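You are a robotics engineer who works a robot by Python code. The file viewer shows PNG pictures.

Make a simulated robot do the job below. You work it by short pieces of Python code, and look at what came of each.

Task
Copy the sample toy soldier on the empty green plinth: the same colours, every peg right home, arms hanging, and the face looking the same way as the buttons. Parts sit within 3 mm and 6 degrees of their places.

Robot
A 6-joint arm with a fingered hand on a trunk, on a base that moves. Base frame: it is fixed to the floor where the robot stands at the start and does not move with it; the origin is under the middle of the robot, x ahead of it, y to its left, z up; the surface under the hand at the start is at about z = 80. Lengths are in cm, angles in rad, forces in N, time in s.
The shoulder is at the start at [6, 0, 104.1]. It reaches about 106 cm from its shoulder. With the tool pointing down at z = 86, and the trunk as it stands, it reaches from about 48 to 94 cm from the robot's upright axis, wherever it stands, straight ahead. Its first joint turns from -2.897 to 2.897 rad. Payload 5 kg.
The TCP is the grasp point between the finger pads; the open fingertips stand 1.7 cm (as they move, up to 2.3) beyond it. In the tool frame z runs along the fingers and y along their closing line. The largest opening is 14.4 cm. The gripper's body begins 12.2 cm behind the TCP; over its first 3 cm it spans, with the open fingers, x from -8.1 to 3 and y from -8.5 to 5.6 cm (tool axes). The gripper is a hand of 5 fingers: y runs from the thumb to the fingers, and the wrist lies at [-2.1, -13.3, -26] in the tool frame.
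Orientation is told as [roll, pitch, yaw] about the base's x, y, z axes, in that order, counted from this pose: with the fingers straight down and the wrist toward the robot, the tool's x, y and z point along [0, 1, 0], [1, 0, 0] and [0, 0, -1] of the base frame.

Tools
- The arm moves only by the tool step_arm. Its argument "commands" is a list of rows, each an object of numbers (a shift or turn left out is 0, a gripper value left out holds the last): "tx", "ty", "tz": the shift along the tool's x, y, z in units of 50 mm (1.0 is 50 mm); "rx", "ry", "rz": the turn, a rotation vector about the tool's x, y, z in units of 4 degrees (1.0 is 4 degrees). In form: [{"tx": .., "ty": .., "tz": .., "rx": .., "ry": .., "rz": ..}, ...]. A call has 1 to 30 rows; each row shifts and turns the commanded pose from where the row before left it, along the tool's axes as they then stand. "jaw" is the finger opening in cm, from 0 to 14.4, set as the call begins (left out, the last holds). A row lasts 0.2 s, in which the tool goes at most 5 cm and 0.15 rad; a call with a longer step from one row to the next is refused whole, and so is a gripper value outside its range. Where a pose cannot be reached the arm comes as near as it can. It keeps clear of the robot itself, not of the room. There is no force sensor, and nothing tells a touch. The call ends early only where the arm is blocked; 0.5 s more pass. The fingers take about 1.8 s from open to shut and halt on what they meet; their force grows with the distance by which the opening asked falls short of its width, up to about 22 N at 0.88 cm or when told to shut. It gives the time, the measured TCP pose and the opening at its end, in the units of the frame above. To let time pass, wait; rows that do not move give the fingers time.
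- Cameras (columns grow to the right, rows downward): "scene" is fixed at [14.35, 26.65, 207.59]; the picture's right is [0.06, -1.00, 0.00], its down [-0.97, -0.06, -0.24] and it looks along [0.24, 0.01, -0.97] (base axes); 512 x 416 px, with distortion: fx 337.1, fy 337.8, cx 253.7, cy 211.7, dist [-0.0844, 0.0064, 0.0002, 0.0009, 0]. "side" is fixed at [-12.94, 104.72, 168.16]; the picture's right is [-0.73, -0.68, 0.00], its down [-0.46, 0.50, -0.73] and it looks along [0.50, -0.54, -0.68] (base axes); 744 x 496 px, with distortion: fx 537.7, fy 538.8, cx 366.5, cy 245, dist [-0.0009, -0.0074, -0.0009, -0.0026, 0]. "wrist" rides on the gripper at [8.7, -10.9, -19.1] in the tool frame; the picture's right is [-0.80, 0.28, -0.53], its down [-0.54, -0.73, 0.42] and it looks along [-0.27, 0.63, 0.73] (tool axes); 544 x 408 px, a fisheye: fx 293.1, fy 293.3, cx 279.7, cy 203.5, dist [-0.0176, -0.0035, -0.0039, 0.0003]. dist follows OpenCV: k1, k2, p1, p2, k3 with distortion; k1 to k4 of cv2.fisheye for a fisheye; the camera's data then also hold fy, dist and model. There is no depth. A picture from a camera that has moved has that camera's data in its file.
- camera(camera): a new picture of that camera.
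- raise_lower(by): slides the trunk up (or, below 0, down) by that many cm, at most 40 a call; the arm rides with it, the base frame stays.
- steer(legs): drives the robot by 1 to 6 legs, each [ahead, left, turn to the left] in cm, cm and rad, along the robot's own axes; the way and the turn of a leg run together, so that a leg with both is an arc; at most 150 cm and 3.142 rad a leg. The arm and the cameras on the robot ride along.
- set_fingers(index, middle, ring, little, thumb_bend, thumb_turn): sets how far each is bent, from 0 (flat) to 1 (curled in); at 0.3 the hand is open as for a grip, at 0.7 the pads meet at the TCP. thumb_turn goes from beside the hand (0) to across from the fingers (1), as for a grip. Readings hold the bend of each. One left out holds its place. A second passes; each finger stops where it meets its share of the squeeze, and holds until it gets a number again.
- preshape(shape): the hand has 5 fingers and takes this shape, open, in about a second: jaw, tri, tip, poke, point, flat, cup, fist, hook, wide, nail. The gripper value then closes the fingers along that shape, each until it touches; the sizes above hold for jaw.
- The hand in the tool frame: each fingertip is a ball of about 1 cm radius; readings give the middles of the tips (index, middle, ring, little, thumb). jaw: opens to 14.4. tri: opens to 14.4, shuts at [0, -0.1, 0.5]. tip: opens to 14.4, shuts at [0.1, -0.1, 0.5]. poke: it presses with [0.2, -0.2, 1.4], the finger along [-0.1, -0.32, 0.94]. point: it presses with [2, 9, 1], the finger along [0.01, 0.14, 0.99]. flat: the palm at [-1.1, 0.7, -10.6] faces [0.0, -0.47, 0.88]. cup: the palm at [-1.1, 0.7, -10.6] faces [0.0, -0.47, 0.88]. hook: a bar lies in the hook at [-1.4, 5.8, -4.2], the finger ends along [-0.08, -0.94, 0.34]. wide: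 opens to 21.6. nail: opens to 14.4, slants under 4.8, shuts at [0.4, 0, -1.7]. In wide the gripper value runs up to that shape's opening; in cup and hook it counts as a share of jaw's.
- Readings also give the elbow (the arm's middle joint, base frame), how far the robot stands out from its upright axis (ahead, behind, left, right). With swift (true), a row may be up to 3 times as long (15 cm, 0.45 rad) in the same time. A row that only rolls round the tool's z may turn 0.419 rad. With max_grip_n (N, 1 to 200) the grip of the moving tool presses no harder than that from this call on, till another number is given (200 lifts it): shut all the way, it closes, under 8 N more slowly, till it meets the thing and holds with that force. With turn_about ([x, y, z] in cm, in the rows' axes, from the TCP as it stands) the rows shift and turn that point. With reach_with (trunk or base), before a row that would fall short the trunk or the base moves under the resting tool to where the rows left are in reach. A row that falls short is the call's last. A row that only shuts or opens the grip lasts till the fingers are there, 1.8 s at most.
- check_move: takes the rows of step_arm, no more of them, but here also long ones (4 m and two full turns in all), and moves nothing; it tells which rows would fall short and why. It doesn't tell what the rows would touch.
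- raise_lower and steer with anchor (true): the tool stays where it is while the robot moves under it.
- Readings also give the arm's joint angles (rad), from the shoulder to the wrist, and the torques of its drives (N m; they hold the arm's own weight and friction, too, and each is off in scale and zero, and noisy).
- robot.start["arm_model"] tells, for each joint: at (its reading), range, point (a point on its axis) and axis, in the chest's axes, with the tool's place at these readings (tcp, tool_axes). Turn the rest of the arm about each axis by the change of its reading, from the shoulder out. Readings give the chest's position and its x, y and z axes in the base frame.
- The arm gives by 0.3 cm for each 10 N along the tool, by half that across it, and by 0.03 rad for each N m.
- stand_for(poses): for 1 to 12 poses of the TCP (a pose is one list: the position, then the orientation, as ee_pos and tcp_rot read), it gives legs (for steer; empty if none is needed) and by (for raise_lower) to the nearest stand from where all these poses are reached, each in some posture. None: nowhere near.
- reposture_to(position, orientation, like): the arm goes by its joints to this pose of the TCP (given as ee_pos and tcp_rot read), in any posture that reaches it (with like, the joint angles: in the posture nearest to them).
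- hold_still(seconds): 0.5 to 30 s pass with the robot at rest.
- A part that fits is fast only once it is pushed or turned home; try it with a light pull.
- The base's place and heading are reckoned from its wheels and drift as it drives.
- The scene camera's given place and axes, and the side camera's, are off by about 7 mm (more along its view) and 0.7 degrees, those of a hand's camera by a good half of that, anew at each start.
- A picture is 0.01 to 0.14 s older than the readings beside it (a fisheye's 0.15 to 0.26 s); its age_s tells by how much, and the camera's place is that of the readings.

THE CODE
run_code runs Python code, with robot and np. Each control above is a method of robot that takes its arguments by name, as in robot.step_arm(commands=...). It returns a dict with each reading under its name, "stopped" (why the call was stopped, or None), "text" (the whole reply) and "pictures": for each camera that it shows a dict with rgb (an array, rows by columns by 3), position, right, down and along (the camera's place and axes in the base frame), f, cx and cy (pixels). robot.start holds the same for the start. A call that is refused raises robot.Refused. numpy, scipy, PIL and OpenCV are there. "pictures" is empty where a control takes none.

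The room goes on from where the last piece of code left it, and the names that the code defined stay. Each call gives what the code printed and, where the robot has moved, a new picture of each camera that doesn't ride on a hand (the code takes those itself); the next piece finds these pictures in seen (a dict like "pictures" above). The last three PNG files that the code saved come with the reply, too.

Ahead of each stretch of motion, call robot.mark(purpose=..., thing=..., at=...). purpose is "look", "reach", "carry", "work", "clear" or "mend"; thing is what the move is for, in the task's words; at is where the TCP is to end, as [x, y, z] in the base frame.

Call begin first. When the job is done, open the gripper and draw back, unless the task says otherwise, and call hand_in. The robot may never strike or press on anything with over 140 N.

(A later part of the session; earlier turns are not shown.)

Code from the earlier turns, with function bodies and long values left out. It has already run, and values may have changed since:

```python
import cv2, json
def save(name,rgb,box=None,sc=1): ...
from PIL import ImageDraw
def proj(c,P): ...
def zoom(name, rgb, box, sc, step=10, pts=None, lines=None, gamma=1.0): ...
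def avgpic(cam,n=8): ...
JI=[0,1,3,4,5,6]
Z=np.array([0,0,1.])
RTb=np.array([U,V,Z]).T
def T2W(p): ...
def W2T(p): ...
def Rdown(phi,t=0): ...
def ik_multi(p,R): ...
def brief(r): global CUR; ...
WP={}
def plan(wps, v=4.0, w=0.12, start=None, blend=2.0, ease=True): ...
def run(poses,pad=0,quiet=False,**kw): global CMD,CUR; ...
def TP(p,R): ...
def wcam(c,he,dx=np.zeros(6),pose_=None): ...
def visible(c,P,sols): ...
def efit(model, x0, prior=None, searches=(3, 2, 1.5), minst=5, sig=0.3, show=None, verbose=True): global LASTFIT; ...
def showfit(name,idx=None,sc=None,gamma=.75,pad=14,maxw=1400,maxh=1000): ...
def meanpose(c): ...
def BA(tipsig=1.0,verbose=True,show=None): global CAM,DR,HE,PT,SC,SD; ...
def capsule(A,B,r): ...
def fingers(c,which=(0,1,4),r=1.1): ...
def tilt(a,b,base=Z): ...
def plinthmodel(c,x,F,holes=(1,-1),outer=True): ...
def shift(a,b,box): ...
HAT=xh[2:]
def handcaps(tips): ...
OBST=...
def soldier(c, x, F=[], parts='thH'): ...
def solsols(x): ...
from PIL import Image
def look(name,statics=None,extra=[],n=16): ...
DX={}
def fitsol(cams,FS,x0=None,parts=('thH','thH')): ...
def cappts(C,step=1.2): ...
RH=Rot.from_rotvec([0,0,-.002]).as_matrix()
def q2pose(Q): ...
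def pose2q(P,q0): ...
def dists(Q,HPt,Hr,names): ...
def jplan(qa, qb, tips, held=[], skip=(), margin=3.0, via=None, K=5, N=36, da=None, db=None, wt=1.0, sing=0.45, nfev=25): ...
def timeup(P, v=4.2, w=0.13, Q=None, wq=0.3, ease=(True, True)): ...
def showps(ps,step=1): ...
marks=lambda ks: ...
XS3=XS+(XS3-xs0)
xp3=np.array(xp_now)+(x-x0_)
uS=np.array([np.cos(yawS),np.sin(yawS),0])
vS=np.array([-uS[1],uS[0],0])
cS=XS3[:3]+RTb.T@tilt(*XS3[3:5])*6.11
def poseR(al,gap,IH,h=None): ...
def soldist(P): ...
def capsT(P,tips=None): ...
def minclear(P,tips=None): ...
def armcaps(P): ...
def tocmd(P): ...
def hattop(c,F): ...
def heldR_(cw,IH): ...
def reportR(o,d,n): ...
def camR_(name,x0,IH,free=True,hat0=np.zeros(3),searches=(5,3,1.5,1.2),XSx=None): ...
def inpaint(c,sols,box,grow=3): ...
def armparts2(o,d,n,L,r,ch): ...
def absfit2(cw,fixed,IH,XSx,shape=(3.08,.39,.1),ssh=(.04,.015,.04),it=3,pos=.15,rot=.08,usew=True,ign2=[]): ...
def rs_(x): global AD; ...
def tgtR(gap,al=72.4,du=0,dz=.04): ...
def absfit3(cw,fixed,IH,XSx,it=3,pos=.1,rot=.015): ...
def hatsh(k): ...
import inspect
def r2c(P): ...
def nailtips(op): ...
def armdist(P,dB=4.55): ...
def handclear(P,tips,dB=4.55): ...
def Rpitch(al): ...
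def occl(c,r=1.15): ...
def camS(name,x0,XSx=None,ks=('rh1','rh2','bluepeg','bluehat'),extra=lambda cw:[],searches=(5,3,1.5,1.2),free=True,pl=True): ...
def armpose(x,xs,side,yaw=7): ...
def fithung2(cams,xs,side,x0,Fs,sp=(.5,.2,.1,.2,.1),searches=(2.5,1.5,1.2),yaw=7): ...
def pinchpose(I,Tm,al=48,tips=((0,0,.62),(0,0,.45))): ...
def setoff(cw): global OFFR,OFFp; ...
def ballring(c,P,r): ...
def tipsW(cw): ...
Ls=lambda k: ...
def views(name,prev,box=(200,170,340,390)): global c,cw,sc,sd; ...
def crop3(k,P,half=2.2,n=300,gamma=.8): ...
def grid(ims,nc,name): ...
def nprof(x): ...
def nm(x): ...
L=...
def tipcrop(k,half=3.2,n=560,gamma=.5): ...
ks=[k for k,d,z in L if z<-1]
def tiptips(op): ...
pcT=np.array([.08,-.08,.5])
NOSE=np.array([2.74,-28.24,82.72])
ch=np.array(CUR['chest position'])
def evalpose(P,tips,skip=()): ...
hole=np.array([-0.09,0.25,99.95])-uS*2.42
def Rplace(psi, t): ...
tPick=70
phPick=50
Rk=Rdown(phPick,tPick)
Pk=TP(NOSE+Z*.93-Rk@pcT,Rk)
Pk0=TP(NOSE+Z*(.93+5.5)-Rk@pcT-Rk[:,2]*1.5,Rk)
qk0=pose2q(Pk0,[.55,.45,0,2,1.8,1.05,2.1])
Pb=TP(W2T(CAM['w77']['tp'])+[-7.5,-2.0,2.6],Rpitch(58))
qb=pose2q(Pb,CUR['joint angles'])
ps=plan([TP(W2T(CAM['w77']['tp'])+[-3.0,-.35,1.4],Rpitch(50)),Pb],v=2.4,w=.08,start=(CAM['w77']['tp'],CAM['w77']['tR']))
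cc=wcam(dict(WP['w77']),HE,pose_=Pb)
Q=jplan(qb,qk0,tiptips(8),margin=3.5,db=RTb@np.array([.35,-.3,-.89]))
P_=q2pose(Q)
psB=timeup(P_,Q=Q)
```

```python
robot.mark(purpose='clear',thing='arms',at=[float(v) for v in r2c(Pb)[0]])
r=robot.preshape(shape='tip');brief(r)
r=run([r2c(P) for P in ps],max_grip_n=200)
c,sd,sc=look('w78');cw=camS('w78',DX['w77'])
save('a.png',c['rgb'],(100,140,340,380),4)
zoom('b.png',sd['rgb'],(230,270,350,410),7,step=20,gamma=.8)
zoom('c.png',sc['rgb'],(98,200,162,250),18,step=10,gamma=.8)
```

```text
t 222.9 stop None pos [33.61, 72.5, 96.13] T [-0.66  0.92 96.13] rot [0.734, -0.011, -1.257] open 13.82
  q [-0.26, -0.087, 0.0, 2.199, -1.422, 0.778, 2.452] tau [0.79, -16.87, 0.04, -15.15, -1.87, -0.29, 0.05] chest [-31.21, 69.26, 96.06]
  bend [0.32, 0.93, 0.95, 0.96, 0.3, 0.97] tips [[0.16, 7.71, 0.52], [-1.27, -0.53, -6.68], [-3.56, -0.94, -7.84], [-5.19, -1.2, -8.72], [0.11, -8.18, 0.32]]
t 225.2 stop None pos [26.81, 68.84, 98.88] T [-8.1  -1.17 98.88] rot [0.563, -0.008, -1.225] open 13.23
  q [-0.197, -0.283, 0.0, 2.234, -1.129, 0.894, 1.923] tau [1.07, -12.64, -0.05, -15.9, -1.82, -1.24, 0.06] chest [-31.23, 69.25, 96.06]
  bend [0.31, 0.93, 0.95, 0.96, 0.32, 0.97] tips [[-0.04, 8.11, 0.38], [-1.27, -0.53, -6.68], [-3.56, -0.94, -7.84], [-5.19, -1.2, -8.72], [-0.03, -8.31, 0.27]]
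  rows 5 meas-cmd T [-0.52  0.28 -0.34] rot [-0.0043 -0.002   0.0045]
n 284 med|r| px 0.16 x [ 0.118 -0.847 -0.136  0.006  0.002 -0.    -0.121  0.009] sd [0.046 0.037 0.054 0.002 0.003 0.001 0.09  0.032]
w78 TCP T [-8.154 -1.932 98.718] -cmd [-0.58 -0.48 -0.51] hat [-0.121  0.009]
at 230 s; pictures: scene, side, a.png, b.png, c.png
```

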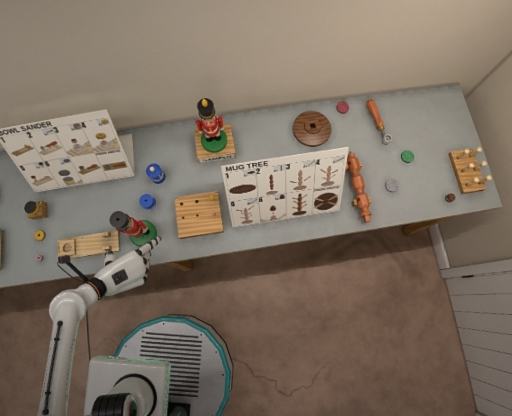

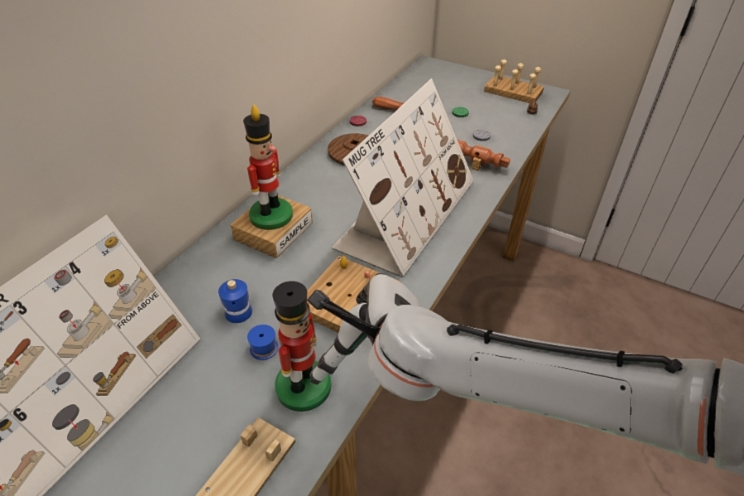

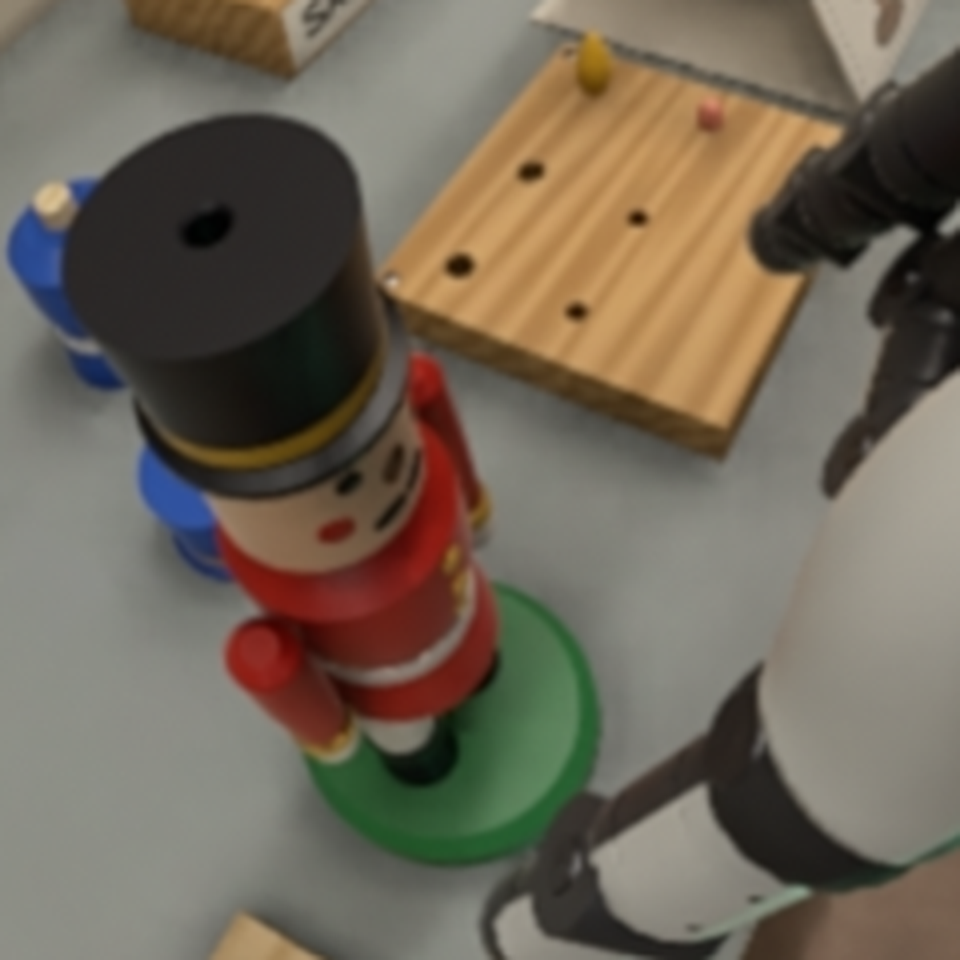

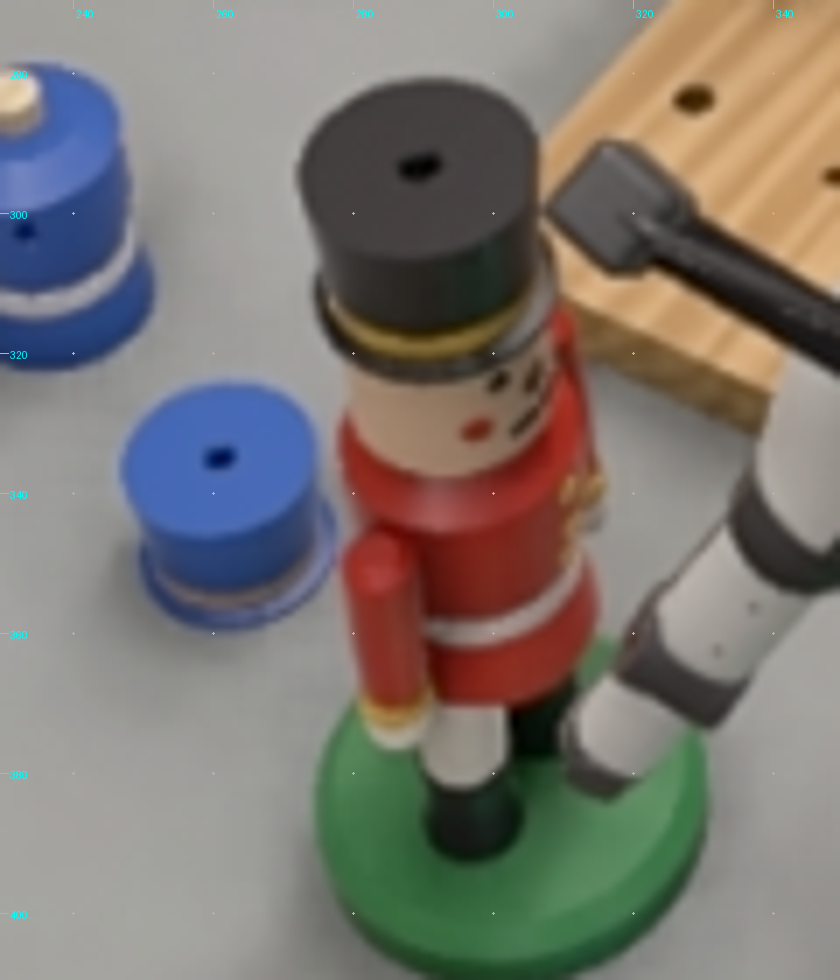

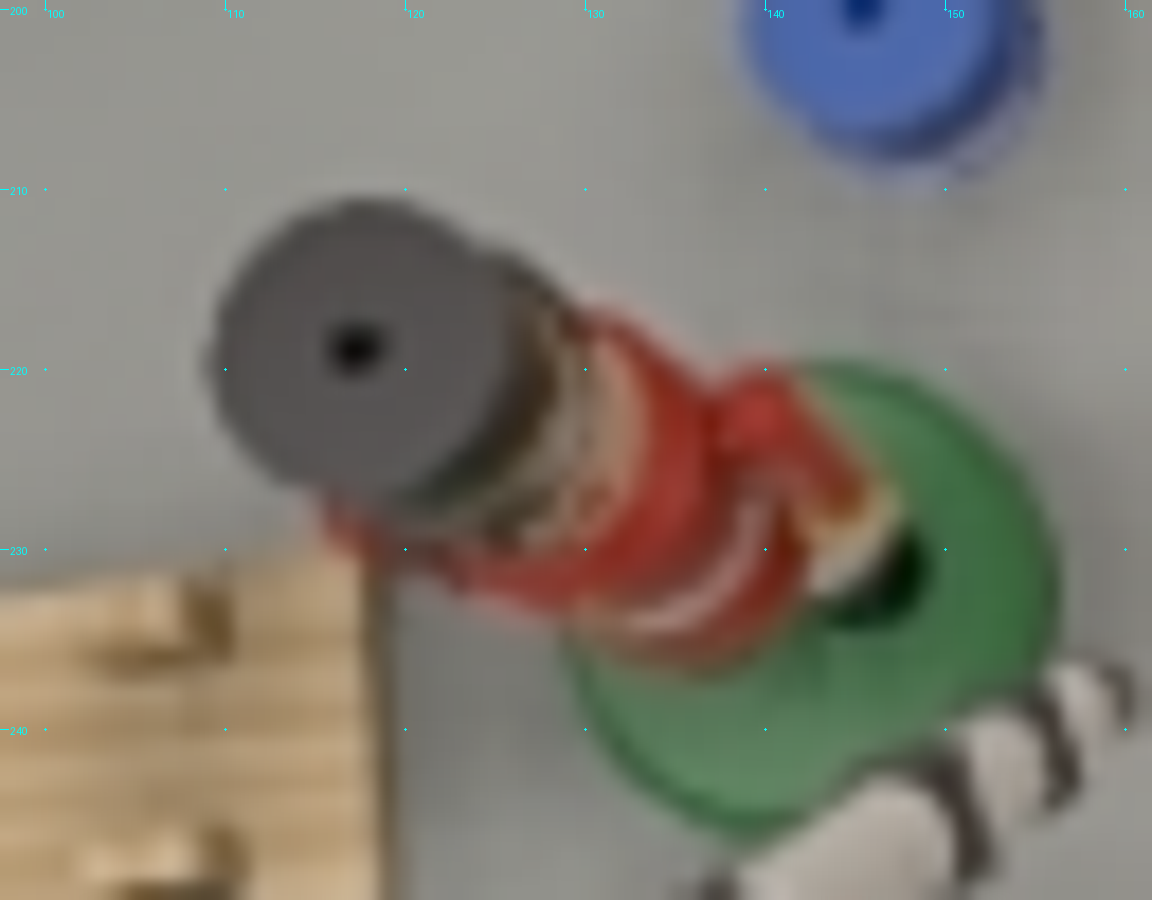

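```python
c,sd,sc=look('w78b');DX['w78b']=DX['w78']
cw=camS('w78b',DX['w78'],ks=('rh1','rh2','ah1','ah2','bluepeg'));F=occl(cw,1.0)
xs,sh=fitsol([cw,sd,sc],F,XS3,parts=('thH','thH','thH'));XS4=xs.copy()
xA=fithung2([cw,sd],xs,1,[3.8,0,0,.03,0],[F,F],sp=(.3,.2,.02,.1,.02),yaw=6);showfit('a.png')
xB=fithung2([cw,sd,sc],xs,-1,[3.8,0,0,-.1,0],[F,F,F],sp=(.3,.2,.02,.2,.02),yaw=6,searches=(3,2,1.5,1.2));showfit('b.png')
def unwrap(k,o,a,r,azr,zr,res=.015,gamma=.8,step=10):
    az=np.radians(np.arange(azr[0],azr[1],np.degrees(res/r)));zz=np.arange(zr[1],zr[0],-res);A,Zz=np.meshgrid(az,zz)
    P=o+a*Zz[...,None]+r*(np.cos(A)[...,None]*RTb[:,0]+np.sin(A)[...,None]*RTb[:,1]);uv=proj(k,P.reshape(-1,3)).reshape(*A.shape,2).astype(np.float32)
    im=cv2.remap(k['rgb'],uv[...,0],uv[...,1],cv2.INTER_CUBIC);im=Image.fromarray((255*(im/255.)**gamma).astype(np.uint8));d=ImageDraw.Draw(im)
    for t in range(int(np.ceil(azr[0]/step))*step,int(azr[1]),step):
        X=np.radians(t-azr[0])*r/res;d.text((X,0),str(t),fill='cyan')
        for z in np.arange(np.ceil(zr[0]),zr[1]): Y=(zr[1]-z)/res;d.ellipse([X-1,Y-1,X+1,Y+1],fill='cyan');d.text((0,Y),'%g'%z,fill='cyan')
    return im
at=tilt(*xs[3:5]);ot=T2W(xs[:3]);oh=ot+at*8.12
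grid([unwrap(k,oh,at,2.42,(120,230),(0,4.3)) for k in(cw,sd)]+[unwrap(k,ot,at,2.86,(130,223),(3,7.3)) for k in(cw,sd)],2,'c.png')
```

```text
n 314 med|r| px 0.17 x [ 0.105 -0.799 -0.18   0.003  0.    -0.002 -0.175  0.11 ] sd [0.042 0.052 0.051 0.002 0.003 0.001 0.083 0.07 ]
w78b TCP T [-8.159 -1.882 98.68 ] -cmd [-0.59 -0.43 -0.54] hat [-0.175  0.11 ]
soldier [-0.218  0.335 89.463  0.006  0.001  0.003  0.051  0.054  0.041] shoulder centre [-0.214  0.3   95.593] sd [0.019 0.022 0.019 0.004 0.003]
side 1 axis dist 3.81 du 0.03 dz -0.07 swing(back+) 2.4 splay(out+) -1.4 sd [0.023 0.034 0.066 0.005 0.004]
side -1 axis dist 3.77 du 0.00 dz -0.03 swing(back+) -6.9 splay(out+) -2.7 sd [0.032 0.031 0.053 0.007 0.007]
at 237 s; pictures: a.png, b.png, c.png
```

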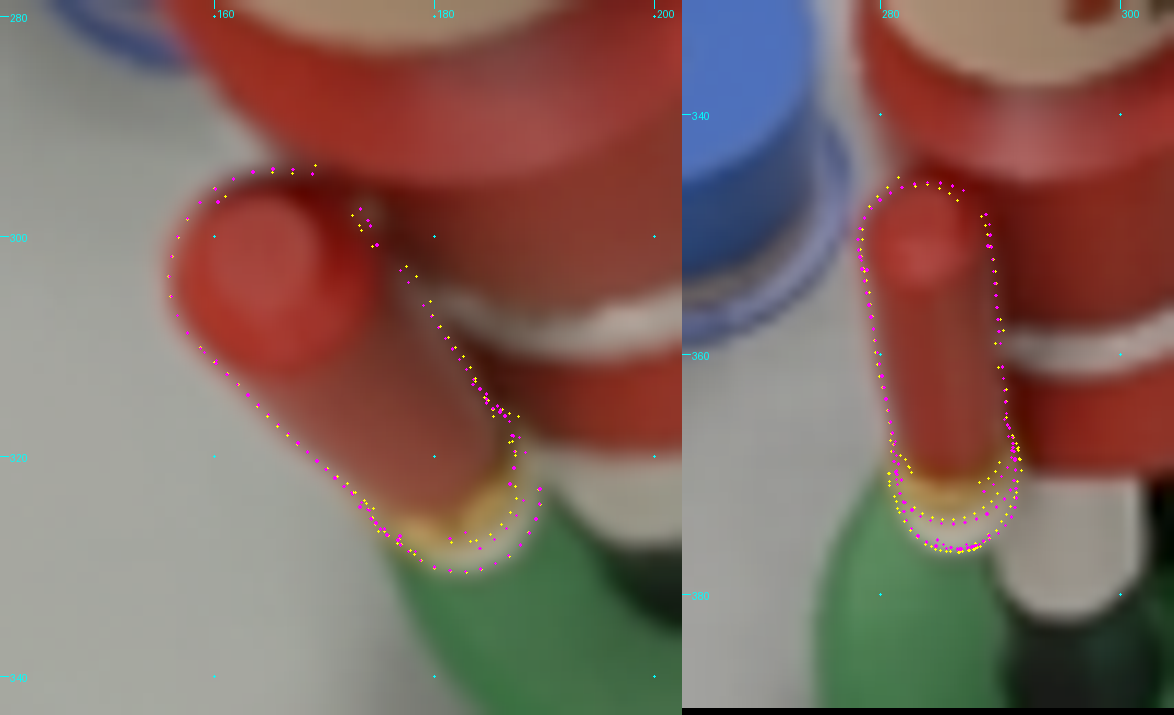

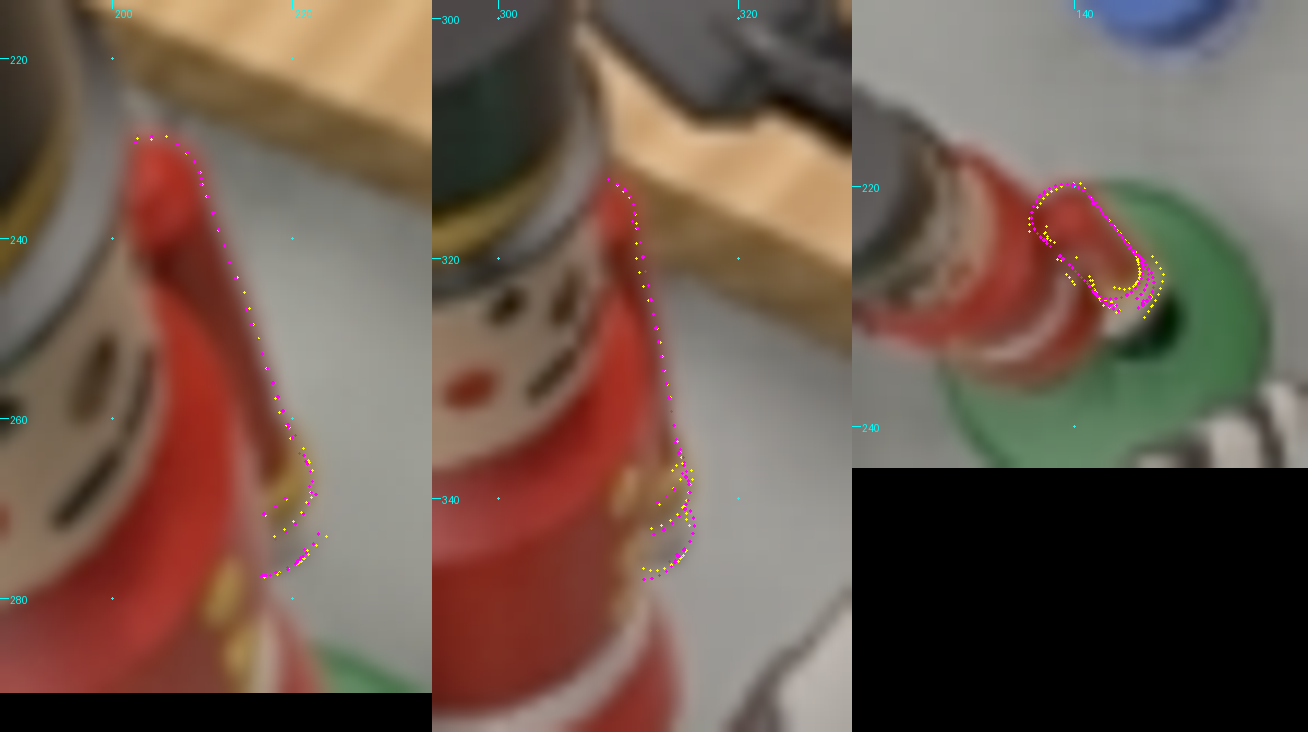

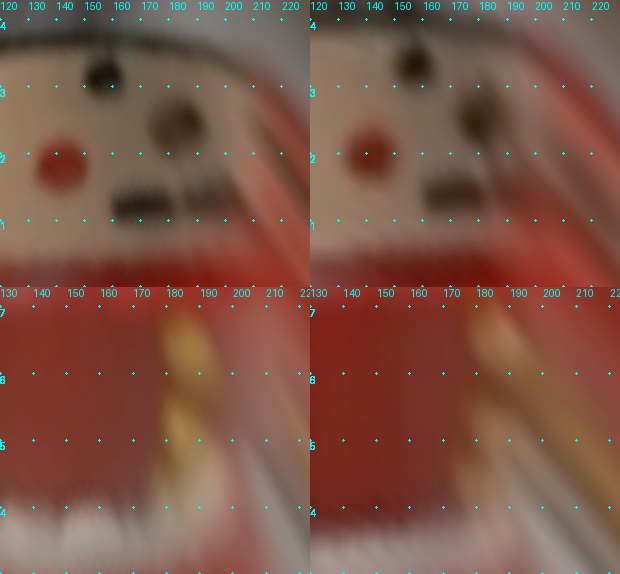

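```python
R_=[robot.camera(camera='wrist') for i in range(24)]
print([r_.get('time') for r_ in R_]);print(R_[0]['text'][:300])
A=np.array([r_['pictures']['wrist']['rgb'] for r_ in R_]).astype(float)
for nm_,b in dict(hat=(112,165,195,235),armB=(200,225,228,280),armA=(150,288,192,335),plinth=(215,280,255,350),index=(283,170,330,215),thumb=(220,335,280,385)).items():
    print(nm_,np.array([shift(A.mean(0).astype(np.uint8),a.astype(np.uint8),b)[0] for a in A[::2]]).T.round(2).tolist())
sdv=A.std(0).mean(2);save('a.png',np.clip(sdv*25,0,255).astype(np.uint8),None,2)
```

```text
[None, None, None, None, None, None, None, None, None, None, None, None, None, None, None, None, None, None, None, None, None, None, None, None]
taken
hat [[0.009999999776482582, -0.0, -0.0, 0.0, 0.009999999776482582, 0.009999999776482582, 0.009999999776482582, 0.0, 0.009999999776482582, 0.009999999776482582, -0.0, 0.009999999776482582], [0.009999999776482582, 0.009999999776482582, -0.019999999552965164, 0.0, 0.009999999776482582, -0.0, -0.019999999552965164, 0.0, 0.009999999776482582, 0.0, -0.019999999552965164, -0.009999999776482582]]
armB [[-0.0, 0.009999999776482582, -0.009999999776482582, -0.0, 0.009999999776482582, 0.009999999776482582, 0.009999999776482582, -0.009999999776482582, 0.009999999776482582, 0.019999999552965164, 0.009999999776482582, 0.009999999776482582], [0.019999999552965164, -0.019999999552965164, -0.019999999552965164, -0.009999999776482582, 0.009999999776482582, 0.019999999552965164, -0.009999999776482582, -0.019999999552965164, 0.009999999776482582, 0.009999999776482582, -0.009999999776482582, 0.019999999552965164]]
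armA [[0.019999999552965164, -0.0, -0.019999999552965164, -0.009999999776482582, 0.009999999776482582, 0.009999999776482582, -0.029999999329447746, -0.0, 0.009999999776482582, 0.009999999776482582, -0.019999999552965164, 0.009999999776482582], [0.029999999329447746, -0.009999999776482582, -0.009999999776482582, -0.009999999776482582, 0.009999999776482582, 0.0, -0.05000000074505806, 0.009999999776482582, 0.03999999910593033, 0.029999999329447746, -0.03999999910593033, 0.009999999776482582]]
plinth [[0.009999999776482582, 0.0, -0.009999999776482582, -0.009999999776482582, 0.0, 0.0, 0.009999999776482582, 0.009999999776482582, 0.019999999552965164, 0.009999999776482582, -0.009999999776482582, 0.009999999776482582], [-0.009999999776482582, -0.029999999329447746, -0.019999999552965164, 0.019999999552965164, 0.0, -0.019999999552965164, -0.029999999329447746, -0.019999999552965164, -0.0, 0.009999999776482582, -0.0, -0.019999999552965164]]
index [[0.009999999776482582, -0.009999999776482582, -0.009999999776482582, -0.0, 0.009999999776482582, -0.009999999776482582, 0.0, -0.0, -0.0, -0.0, -0.0, -0.0], [0.0, 0.009999999776482582, 0.019999999552965164, 0.019999999552965164, -0.0, 0.0, -0.009999999776482582, -0.009999999776482582, 0.009999999776482582, 0.009999999776482582, 0.0, -0.009999999776482582]]
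thumb [[0.009999999776482582, 0.0, -0.0, -0.0, 0.009999999776482582, -0.009999999776482582, -0.0, -0.0, 0.0, -0.009999999776482582, -0.009999999776482582, -0.0], [-0.009999999776482582, -0.0, 0.0, -0.009999999776482582, 0.0, -0.0, -0.0, -0.0, -0.0, -0.0, 0.0, 0.0]]
at 241 s; pictures: a.png
```

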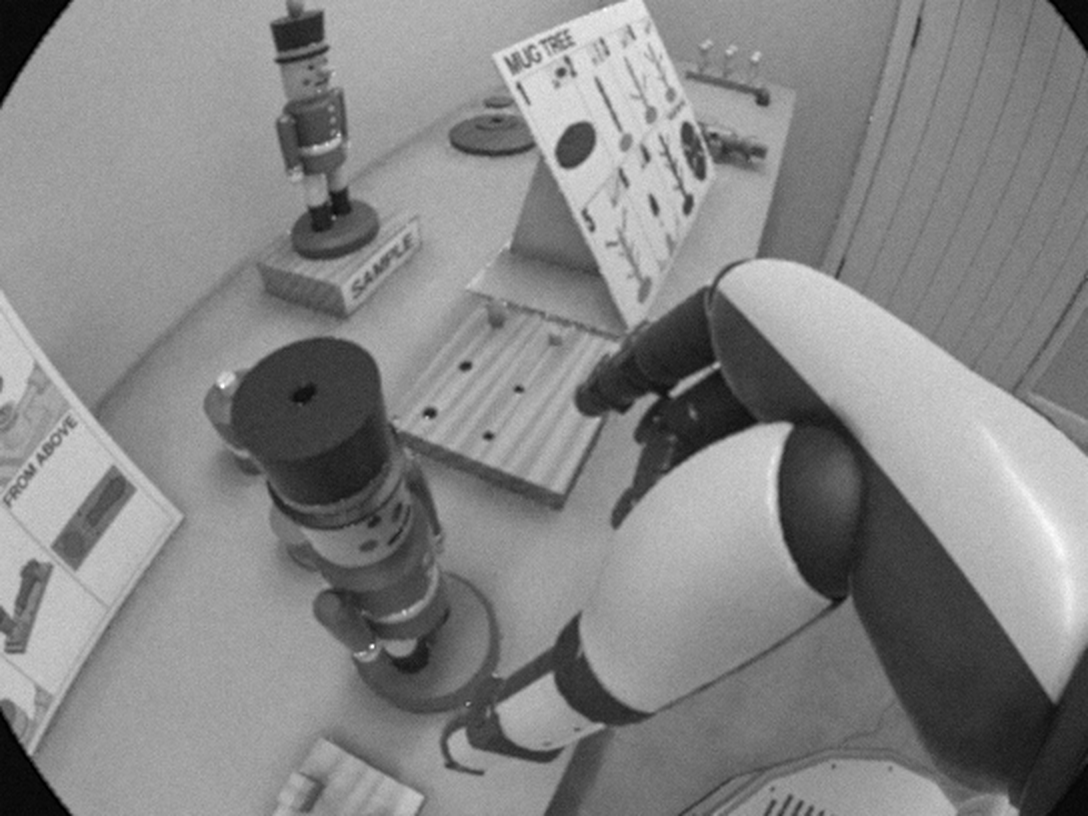

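```python
Am=A.mean(0).astype(np.uint8);now=avgpic('wrist',8)['rgb']
for nm_,b in dict(hat=(112,165,195,235),face=(170,250,205,280),armB=(200,225,228,280),armA=(150,288,192,335),belt=(185,290,220,320),plinth=(215,280,255,350),rack=(200,150,280,250),index=(283,170,330,215),thumb=(220,335,280,385)).items():
    print(nm_,[np.round(shift(WP['w78']['rgb'],x,b)[0].astype(float),2).tolist() for x in(WP['w78b']['rgb'],Am,now)])
```

```text
hat [[-0.04, 0.18], [-0.04, 0.19], [-0.04, 0.19]]
face [[-0.02, 0.25], [-0.02, 0.25], [-0.02, 0.26]]
armB [[-0.05, 0.16], [-0.03, 0.17], [-0.04, 0.16]]
armA [[-0.03, 0.16], [-0.01, 0.17], [-0.02, 0.18]]
belt [[-0.0, 0.12], [-0.0, 0.12], [-0.03, 0.13]]
plinth [[0.03, 0.1], [0.05, 0.11], [0.05, 0.12]]
rack [[0.01, 0.17], [0.0, 0.17], [-0.0, 0.17]]
index [[0.01, -0.0], [0.0, 0.0], [0.0, -0.0]]
thumb [[0.0, 0.01], [0.01, 0.01], [0.0, 0.01]]
at 243 s; pictures: none, as the robot has not moved
```

```python
setoff(CAM['w78b'])
qb=pose2q((CAM['w78b']['tp'],CAM['w78b']['tR']),CUR['joint angles'])
Q=jplan(qb,qk0,tiptips(8),margin=3.8,db=RTb@np.array([.35,-.3,-.89]));P_=q2pose(Q);psB=timeup(P_,Q=Q)
for i,P in enumerate(psB):
    cc=wcam(dict(WP['w78']),HE,pose_=P);cc['tips']=tiptips(3.2);d=RTb.T@(cc['position']-T2W(hole));Fh=occl(cc,1.0)
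    pts=np.array([T2W(hole),T2W(sh-uS*2.9),T2W(sh-vS*4.7-Z*6),T2W(NOSE+Z)])
    print(i,'cam rel',d.round(0),'az %.0f el %.0f'%(np.degrees(np.arctan2(d[1],-d[0])),np.degrees(np.arcsin(d[2]/np.linalg.norm(d)))),proj(cc,pts).round(0).tolist(),visible(cc,pts,Fh))
```

```text
real-cmd [-0.59 -0.43 -0.54] [-0.0012 -0.0038  0.0016]
cost 15.2 len 30 turn 3.66 min|q6| 0.83 {'card2': (3.1, 299), 'soldier': (3.8, 48)}
0 cam rel [-10.   7.  20.] az 35 el 59 [[193.0, 261.0], [211.0, 286.0], [212.0, 263.0], [272.0, 161.0]] [ True  True  True  True]
1 cam rel [-10.   4.  20.] az 23 el 62 [[185.0, 278.0], [207.0, 296.0], [209.0, 268.0], [260.0, 151.0]] [ True  True  True  True]
2 cam rel [-10.   2.  21.] az 9 el 63 [[181.0, 297.0], [206.0, 308.0], [206.0, 273.0], [248.0, 143.0]] [ True  True  True  True]
3 cam rel [-11.  -1.  21.] az -5 el 63 [[181.0, 317.0], [209.0, 320.0], [206.0, 280.0], [236.0, 137.0]] [ True  True  True  True]
4 cam rel [-11.  -4.  21.] az -18 el 61 [[185.0, 336.0], [214.0, 332.0], [208.0, 287.0], [223.0, 132.0]] [ True  True  True  True]
5 cam rel [-12.  -6.  20.] az -28 el 58 [[194.0, 354.0], [222.0, 343.0], [212.0, 294.0], [210.0, 130.0]] [ True  True  True  True]
6 cam rel [-12.  -9.  20.] az -35 el 54 [[208.0, 369.0], [233.0, 352.0], [218.0, 301.0], [198.0, 131.0]] [ True  True  True  True]
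7 cam rel [-13. -11.  20.] az -41 el 49 [[224.0, 382.0], [247.0, 359.0], [226.0, 307.0], [186.0, 134.0]] [ True  True  True  True]
8 cam rel [-14. -13.  19.] az -45 el 45 [[243.0, 391.0], [263.0, 364.0], [236.0, 311.0], [176.0, 138.0]] [ True  True  True  True]
9 cam rel [-14. -15.  18.] az -47 el 41 [[264.0, 396.0], [280.0, 366.0], [248.0, 314.0], [166.0, 144.0]] [ True  True  True  True]
10 cam rel [-15. -18.  17.] az -50 el 37 [[285.0, 397.0], [297.0, 364.0], [260.0, 314.0], [158.0, 151.0]] [ True  True False  True]
11 cam rel [-16. -19.  16.] az -51 el 33 [[306.0, 394.0], [314.0, 359.0], [273.0, 312.0], [151.0, 158.0]] [ True  True False  True]
12 cam rel [-16. -21.  15.] az -52 el 29 [[327.0, 387.0], [331.0, 352.0], [285.0, 307.0], [145.0, 166.0]] [ True  True False  True]
13 cam rel [-17. -23.  13.] az -53 el 25 [[346.0, 378.0], [347.0, 342.0], [297.0, 300.0], [141.0, 173.0]] [ True False False  True]
14 cam rel [-18. -24.  12.] az -53 el 21 [[364.0, 366.0], [362.0, 330.0], [309.0, 292.0], [137.0, 181.0]] [ True False False  True]
15 cam rel [-19. -25.  10.] az -53 el 17 [[381.0, 352.0], [376.0, 316.0], [320.0, 281.0], [136.0, 189.0]] [ True False False  True]
16 cam rel [-19. -26.   8.] az -53 el 14 [[396.0, 337.0], [389.0, 301.0], [331.0, 269.0], [135.0, 197.0]] [False False False  True]
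17 cam rel [-20. -27.   6.] az -53 el 10 [[411.0, 319.0], [401.0, 284.0], [341.0, 256.0], [137.0, 205.0]] [False False False  True]
18 cam rel [-21. -27.   4.] az -53 el 7 [[424.0, 300.0], [412.0, 265.0], [351.0, 241.0], [141.0, 212.0]] [False False False  True]
19 cam rel [-21. -28.   2.] az -52 el 3 [[437.0, 280.0], [423.0, 245.0], [360.0, 225.0], [146.0, 218.0]] [False False False  True]
20 cam rel [-22. -28.   0.] az -52 el 0 [[448.0, 258.0], [433.0, 224.0], [368.0, 207.0], [152.0, 223.0]] [False False False  True]
21 cam rel [-22. -28.  -2.] az -51 el -2 [[458.0, 234.0], [441.0, 201.0], [375.0, 188.0], [158.0, 227.0]] [False False False  True]
22 cam rel [-22. -27.  -3.] az -51 el -5 [[467.0, 209.0], [447.0, 177.0], [379.0, 167.0], [164.0, 229.0]] [False False False  True]
23 cam rel [-22. -27.  -5.] az -50 el -8 [[473.0, 183.0], [452.0, 151.0], [382.0, 145.0], [170.0, 231.0]] [False  True False  True]
24 cam rel [-22. -26.  -6.] az -50 el -10 [[478.0, 156.0], [454.0, 125.0], [383.0, 122.0], [175.0, 233.0]] [ True  True  True  True]
25 cam rel [-21. -25.  -8.] az -50 el -13 [[481.0, 128.0], [455.0, 97.0], [382.0, 99.0], [179.0, 235.0]] [ True  True  True  True]
26 cam rel [-21. -24.  -9.] az -50 el -16 [[483.0, 100.0], [455.0, 70.0], [379.0, 77.0], [184.0, 238.0]] [ True  True  True  True]
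27 cam rel [-20. -23. -10.] az -49 el -18 [[484.0, 72.0], [453.0, 43.0], [375.0, 55.0], [190.0, 243.0]] [ True  True  True  True]
28 cam rel [-19. -22. -11.] az -49 el -21 [[483.0, 44.0], [450.0, 16.0], [369.0, 33.0], [197.0, 248.0]] [ True  True  True  True]
29 cam rel [-19. -21. -12.] az -49 el -22 [[483.0, 31.0], [448.0, 3.0], [366.0, 23.0], [201.0, 252.0]] [ True  True  True  True]
at 243 s; pictures: none, as the robot has not moved
```

```python
i6=int(np.argmin([np.linalg.norm(p-psB[6][0]) for p,_ in P_]))
robot.mark(purpose='reach',thing='nose',at=[float(v) for v in r2c(Pk)[0]])
p1=timeup(P_[:i6+1],Q=Q[:i6+1],w=.14,ease=(True,False));r=run([r2c(P) for P in p1],jaw=3.2)
c,sd,sc=look('w79');cw=camS('w79',DX['w78b'],ks=('rh1','rh2','ah1','ah2','bluepeg','bluehat'));showfit('b.png')
save('a.png',c['rgb'],None,2)
```

```text
t 245.6 stop None pos [27.44, 63.4, 97.38] T [-8.67 -6.61 97.38] rot [0.669, 0.609, -1.727] open 2.81
  q [0.098, -0.243, 0.0, 2.168, -0.476, 0.836, 1.976] tau [0.29, -13.87, -0.03, -15.57, -0.78, -1.74, 0.06] chest [-31.23, 69.23, 96.06]
  bend [0.61, 0.93, 0.95, 0.96, 0.62, 1.0] tips [[0.06, 2.46, 0.58], [-1.2, -0.52, -6.72], [-3.57, -0.97, -7.97], [-5.1, -1.12, -8.8], [-0.01, -2.52, 0.39]]
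  rows 7 meas-cmd T [-0.45  0.28 -0.6 ] rot [-0.0047 -0.0064  0.003 ]
n 285 med|r| px 0.14 x [-0.049 -0.818  0.02   0.002  0.002 -0.002 -0.005  0.136] sd [0.029 0.069 0.032 0.003 0.001 0.002 0.023 0.075]
w79 TCP T [-8.838 -7.275 97.464] -cmd [-0.62 -0.38 -0.52] hat [-0.005  0.136]
at 246 s; pictures: scene, side, b.png, a.png
```

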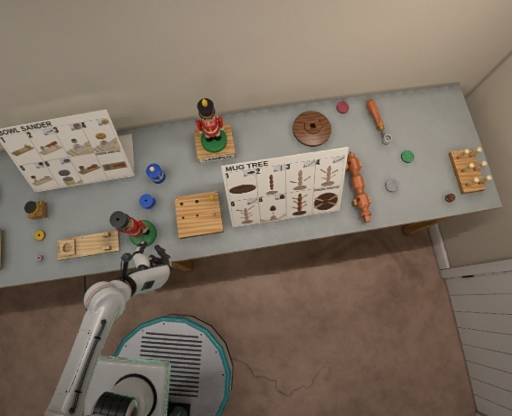

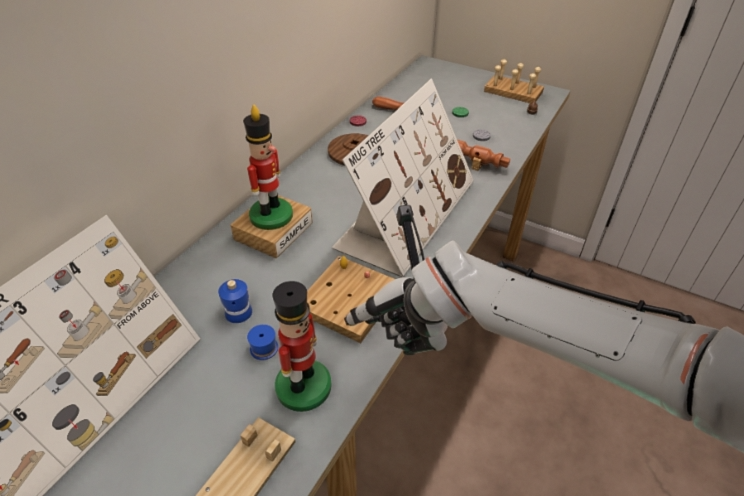

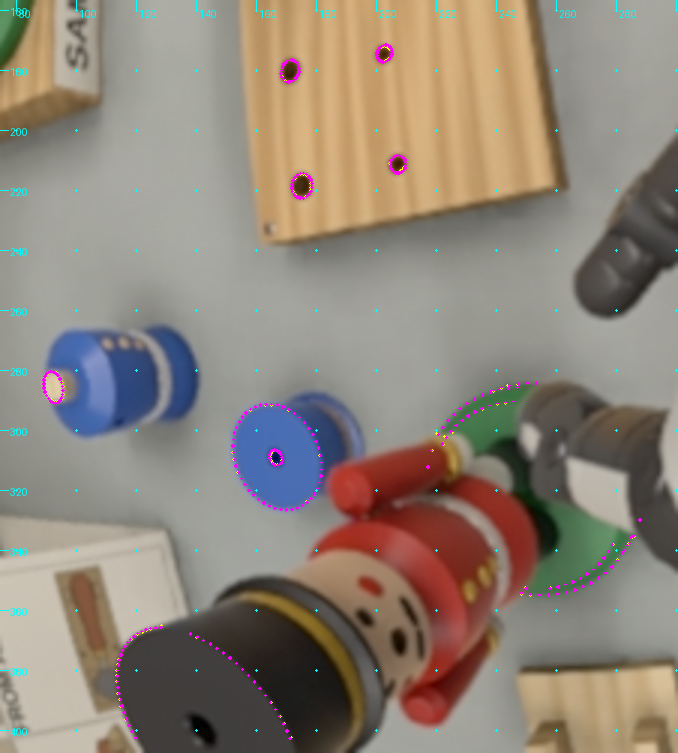

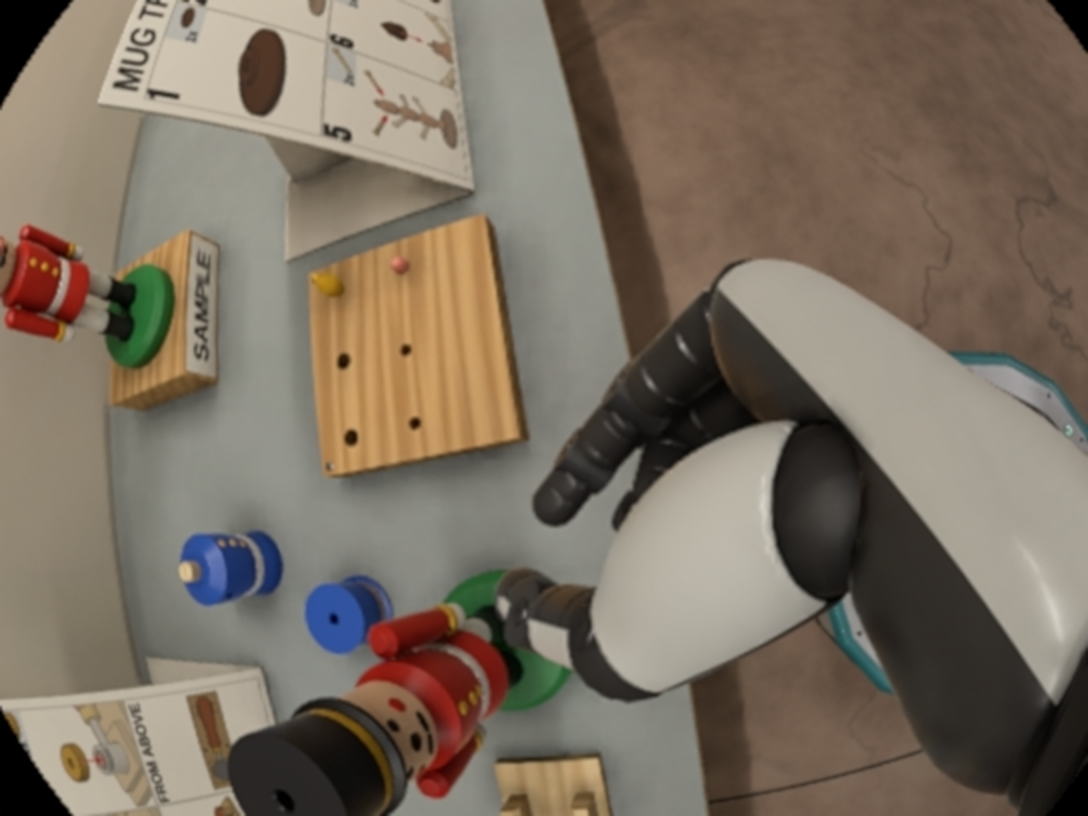

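```python
def figmodel(cw,x,F):
    ot=T2W(x[:3]);at=tilt(*x[3:5]);return soldier(cw,x,F)
def jointfit(names,xs0,fixed=[],ks=('rh1','rh2','ah1','ah2','bluepeg','bluehat'),extra=lambda cw:[],searches=(2,1.5,1.2)):
    n=len(names);X0=np.r_[xs0,np.concatenate([DX[k] for k in names])]
    def arms(x): return [capsule(T2W(x[:3]+Z*6.3+vS*s*3.8),T2W(x[:3]+Z*.2+vS*s*3.8),1.15) for s in(1,-1)]
    def m(x):
        L=[]
        for i,k in enumerate(names):
            cw=wcam(WP[k],HE,x[9+6*i:15+6*i]);F=occl(cw,1.05)+extra(cw)+arms(x);S=solsols(x[:9])
            L+=soldier(cw,x[:9],F)+[marks(ks)(cw,F+S),plinthmodel(cw,xp3,F+S,holes=())]
        for k,F in fixed: L+=soldier(k,x[:9],F+arms(x))
        return L
    sp=np.r_[.3,.3,.05,.02,.02,[.04]*4,np.tile([.2,.2,.15,.004,.004,.004],n)];Xp=X0.copy();Xp[5:9]=0;Xp[2]=89.49
    x,s=efit(m,X0,prior=lambda x:(x-Xp)/sp*2,searches=searches,minst=3,verbose=False)
    for i,k in enumerate(names): DX[k]=x[9+6*i:15+6*i];CAM[k]=wcam(WP[k],HE,DX[k]);print(k,DX[k].round(3),'TCP',W2T(CAM[k]['tp']).round(2))
    print('fig',x[:9].round(3),'sd',s[:9].round(3));return x[:9]
XS4=jointfit(['w78b','w79'],XS4,[(sd,occl(CAM['w79'])),(sc,occl(CAM['w79']))]);showfit('a.png',idx=[0,1]);xs=XS4
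c8,c9=CAM['w78b'],CAM['w79'];F8,F9=occl(c8,1.),occl(c9,1.)
xA=fithung2([c8,c9,sd],xs,1,xA,[F8,F9,F9],sp=(.3,.2,.05,.1,.03),yaw=6)
xB=fithung2([c8,c9,sd,sc],xs,-1,xB,[F8,F9,F9,F9],sp=(.3,.2,.05,.2,.03),yaw=6)
at=tilt(*xs[3:5]);ot=T2W(xs[:3]);oh=ot+at*8.12+RTb@[xs[5],xs[6],0]
grid([unwrap(k,oh,at,2.42,(130,240),(0,4.3),res=.01) for k in(c8,c9,sd)]+[unwrap(k,ot,at,2.88,(140,232),(3,7.3),res=.01) for k in(c8,c9,sd)],3,'c.png')
```

```text
w78b [ 0.159 -0.82  -0.086  0.004  0.004 -0.002] TCP [-8.11 -1.91 98.77]
w79 [-0.039 -0.873  0.003  0.005  0.002 -0.001] TCP [-8.84 -7.33 97.45]
fig [-0.21   0.287 89.539 -0.001  0.001 -0.038  0.059  0.043 -0.002] sd [0.016 0.017 0.022 0.002 0.002 0.033 0.023 0.025 0.02 ]
side 1 axis dist 3.79 du 0.09 dz -0.13 swing(back+) 2.4 splay(out+) -1.3 sd [0.013 0.017 0.037 0.004 0.004]
side -1 axis dist 3.85 du 0.09 dz -0.15 swing(back+) -7.6 splay(out+) -3.3 sd [0.014 0.019 0.029 0.005 0.004]
at 246 s; pictures: a.png, c.png
```

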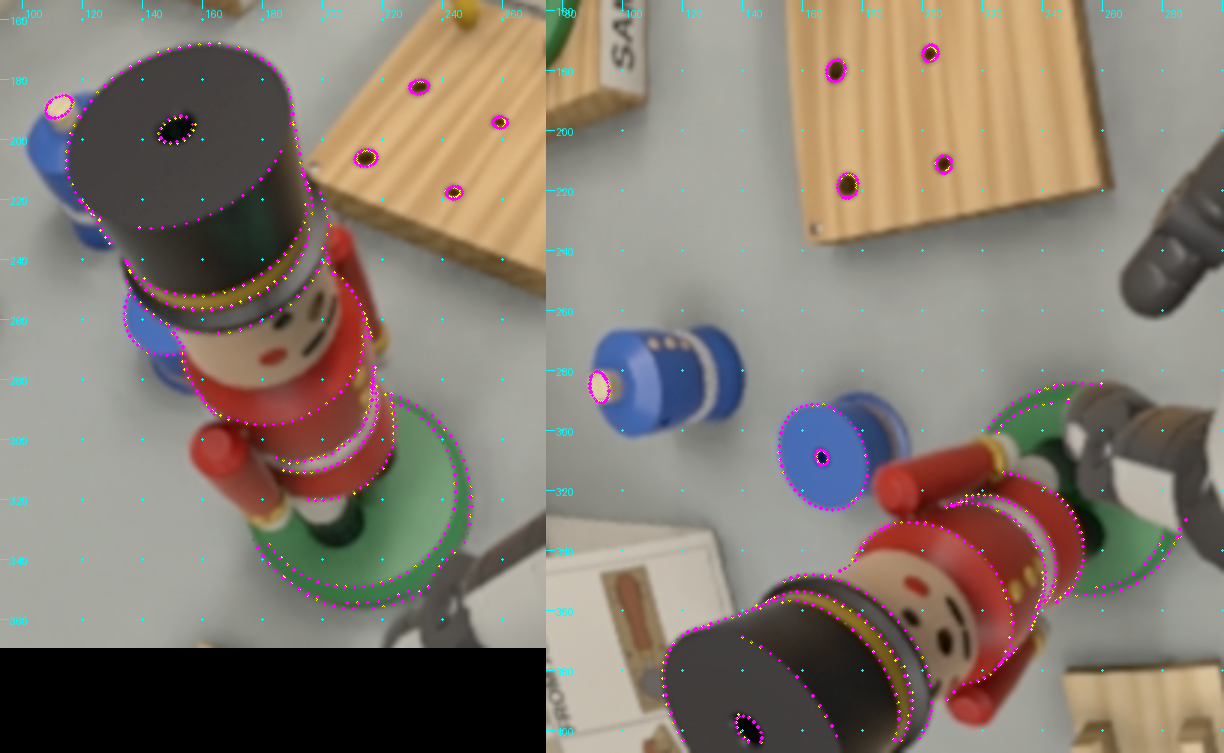

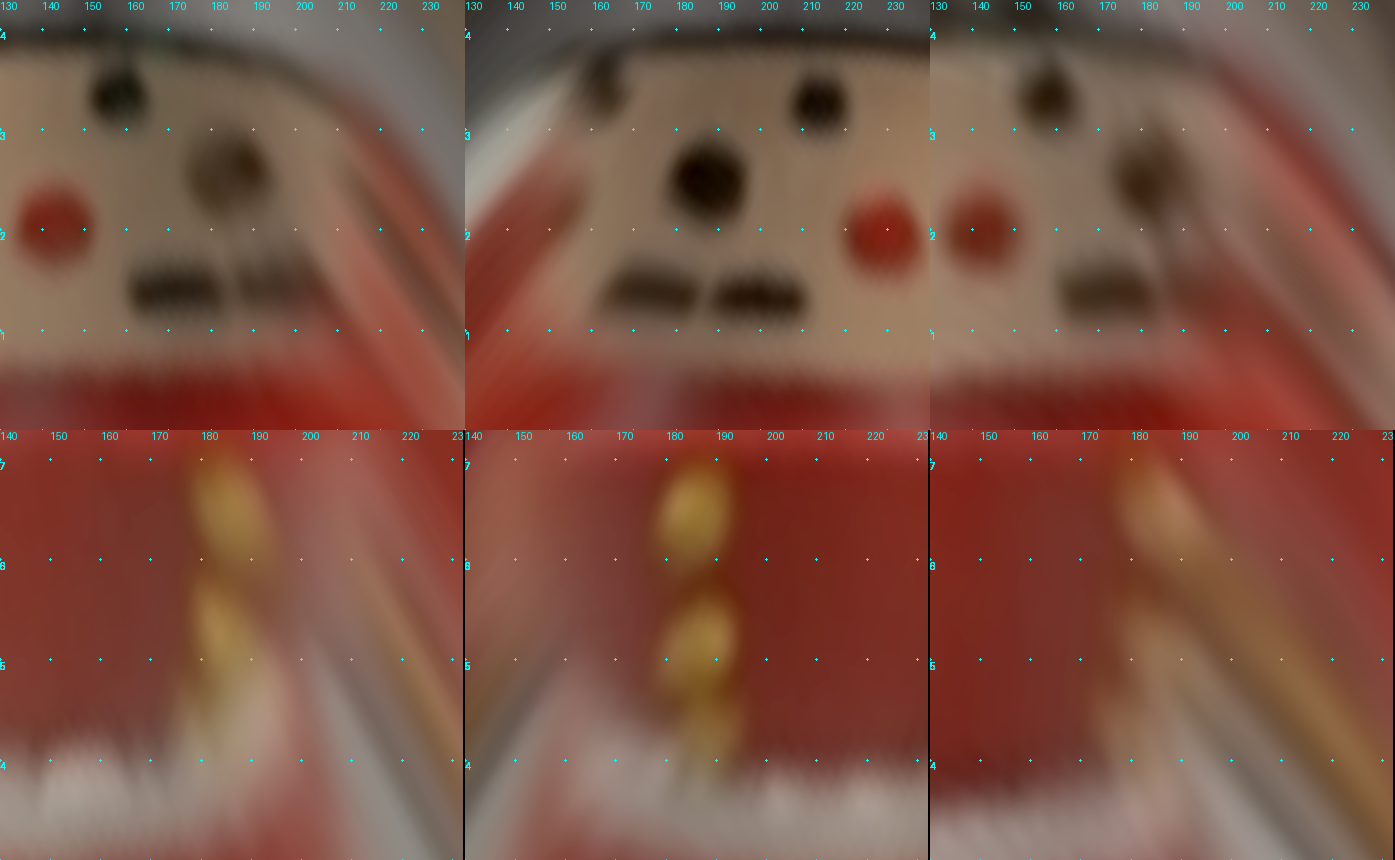

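```python
def holeH(x,xs):
    az,z,r,R=x;t=np.arange(32)*2*np.pi/32;a=tilt(*xs[3:5]);e=RTb@np.array([np.cos(np.radians(az)),np.sin(np.radians(az)),0]);f=np.cross(Z,e);s=r*np.cos(t)
    oa=T2W(xs[:3])+a*8.12+RTb@[xs[7],xs[8],0]
    P=oa+a*z+np.sqrt(R**2-s*s)[:,None]*e+s[:,None]*f+(r*np.sin(t))[:,None]*a;return P,np.roll(P,-1,0)-np.roll(P,1,0)
xh,s=efit(lambda x:[(k,*holeH(x,XS4),[]) for k in(c8,c9)],[186,2.4,.42,2.4],searches=(2,1.5,1.2),minst=2);showfit('a.png',pad=8)
print('hole z',XS4[2]+8.12+xh[1],'hat top',XS4[2]+12.35+HAT[6],'below top',4.23+HAT[6]-xh[1])
ims=[]
for k in('w36','w46','w37'):
    cc=CAM[k];x,_=fitsol([cc],fingers(cc),XS3,parts=('hH',));a=tilt(*x[3:5]);o=T2W(x[:3])+a*8.12+RTb@[x[5],x[6],0]
    print(k,'cam rel',(RTb.T@(cc['position']-T2W(hole))).round(1));ims.append(unwrap(cc,o,a,2.42,(150,260) if k!='w37' else (110,220),(0,4.8),res=.01))
grid(ims,3,'b.png')
```

```text
n 64 med|r| px 0.08 x [184.499   2.308   0.4     2.389] sd [0.321 0.032 0.01  0.018]
hole z 99.9663959812222 hat top 105.99227890334723 below top 6.02588292212503
soldier [-0.113  0.262 89.615  0.02  -0.011  0.027  0.031  0.099 -0.032] shoulder centre [-0.179  0.138 95.743] sd [0.09  0.165 0.012 0.006 0.004]
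w36 cam rel [ -4.6 -27.1   5.5]
soldier [-0.312  0.267 89.488 -0.005  0.003  0.172  0.014  0.071 -0.362] shoulder centre [-0.293  0.299 95.618] sd [0.13  0.252 0.021 0.011 0.005]
w46 cam rel [ -4.3 -27.6   3. ]
soldier [-0.705  1.536 88.672  0.002  0.007  0.061  0.014  0.066 -0.015] shoulder centre [-0.663  1.521 94.802] sd [0.215 0.464 0.234 0.023 0.01 ]
w37 cam rel [-10.6  25.8 -15.4]
at 246 s; pictures: a.png, b.png
```

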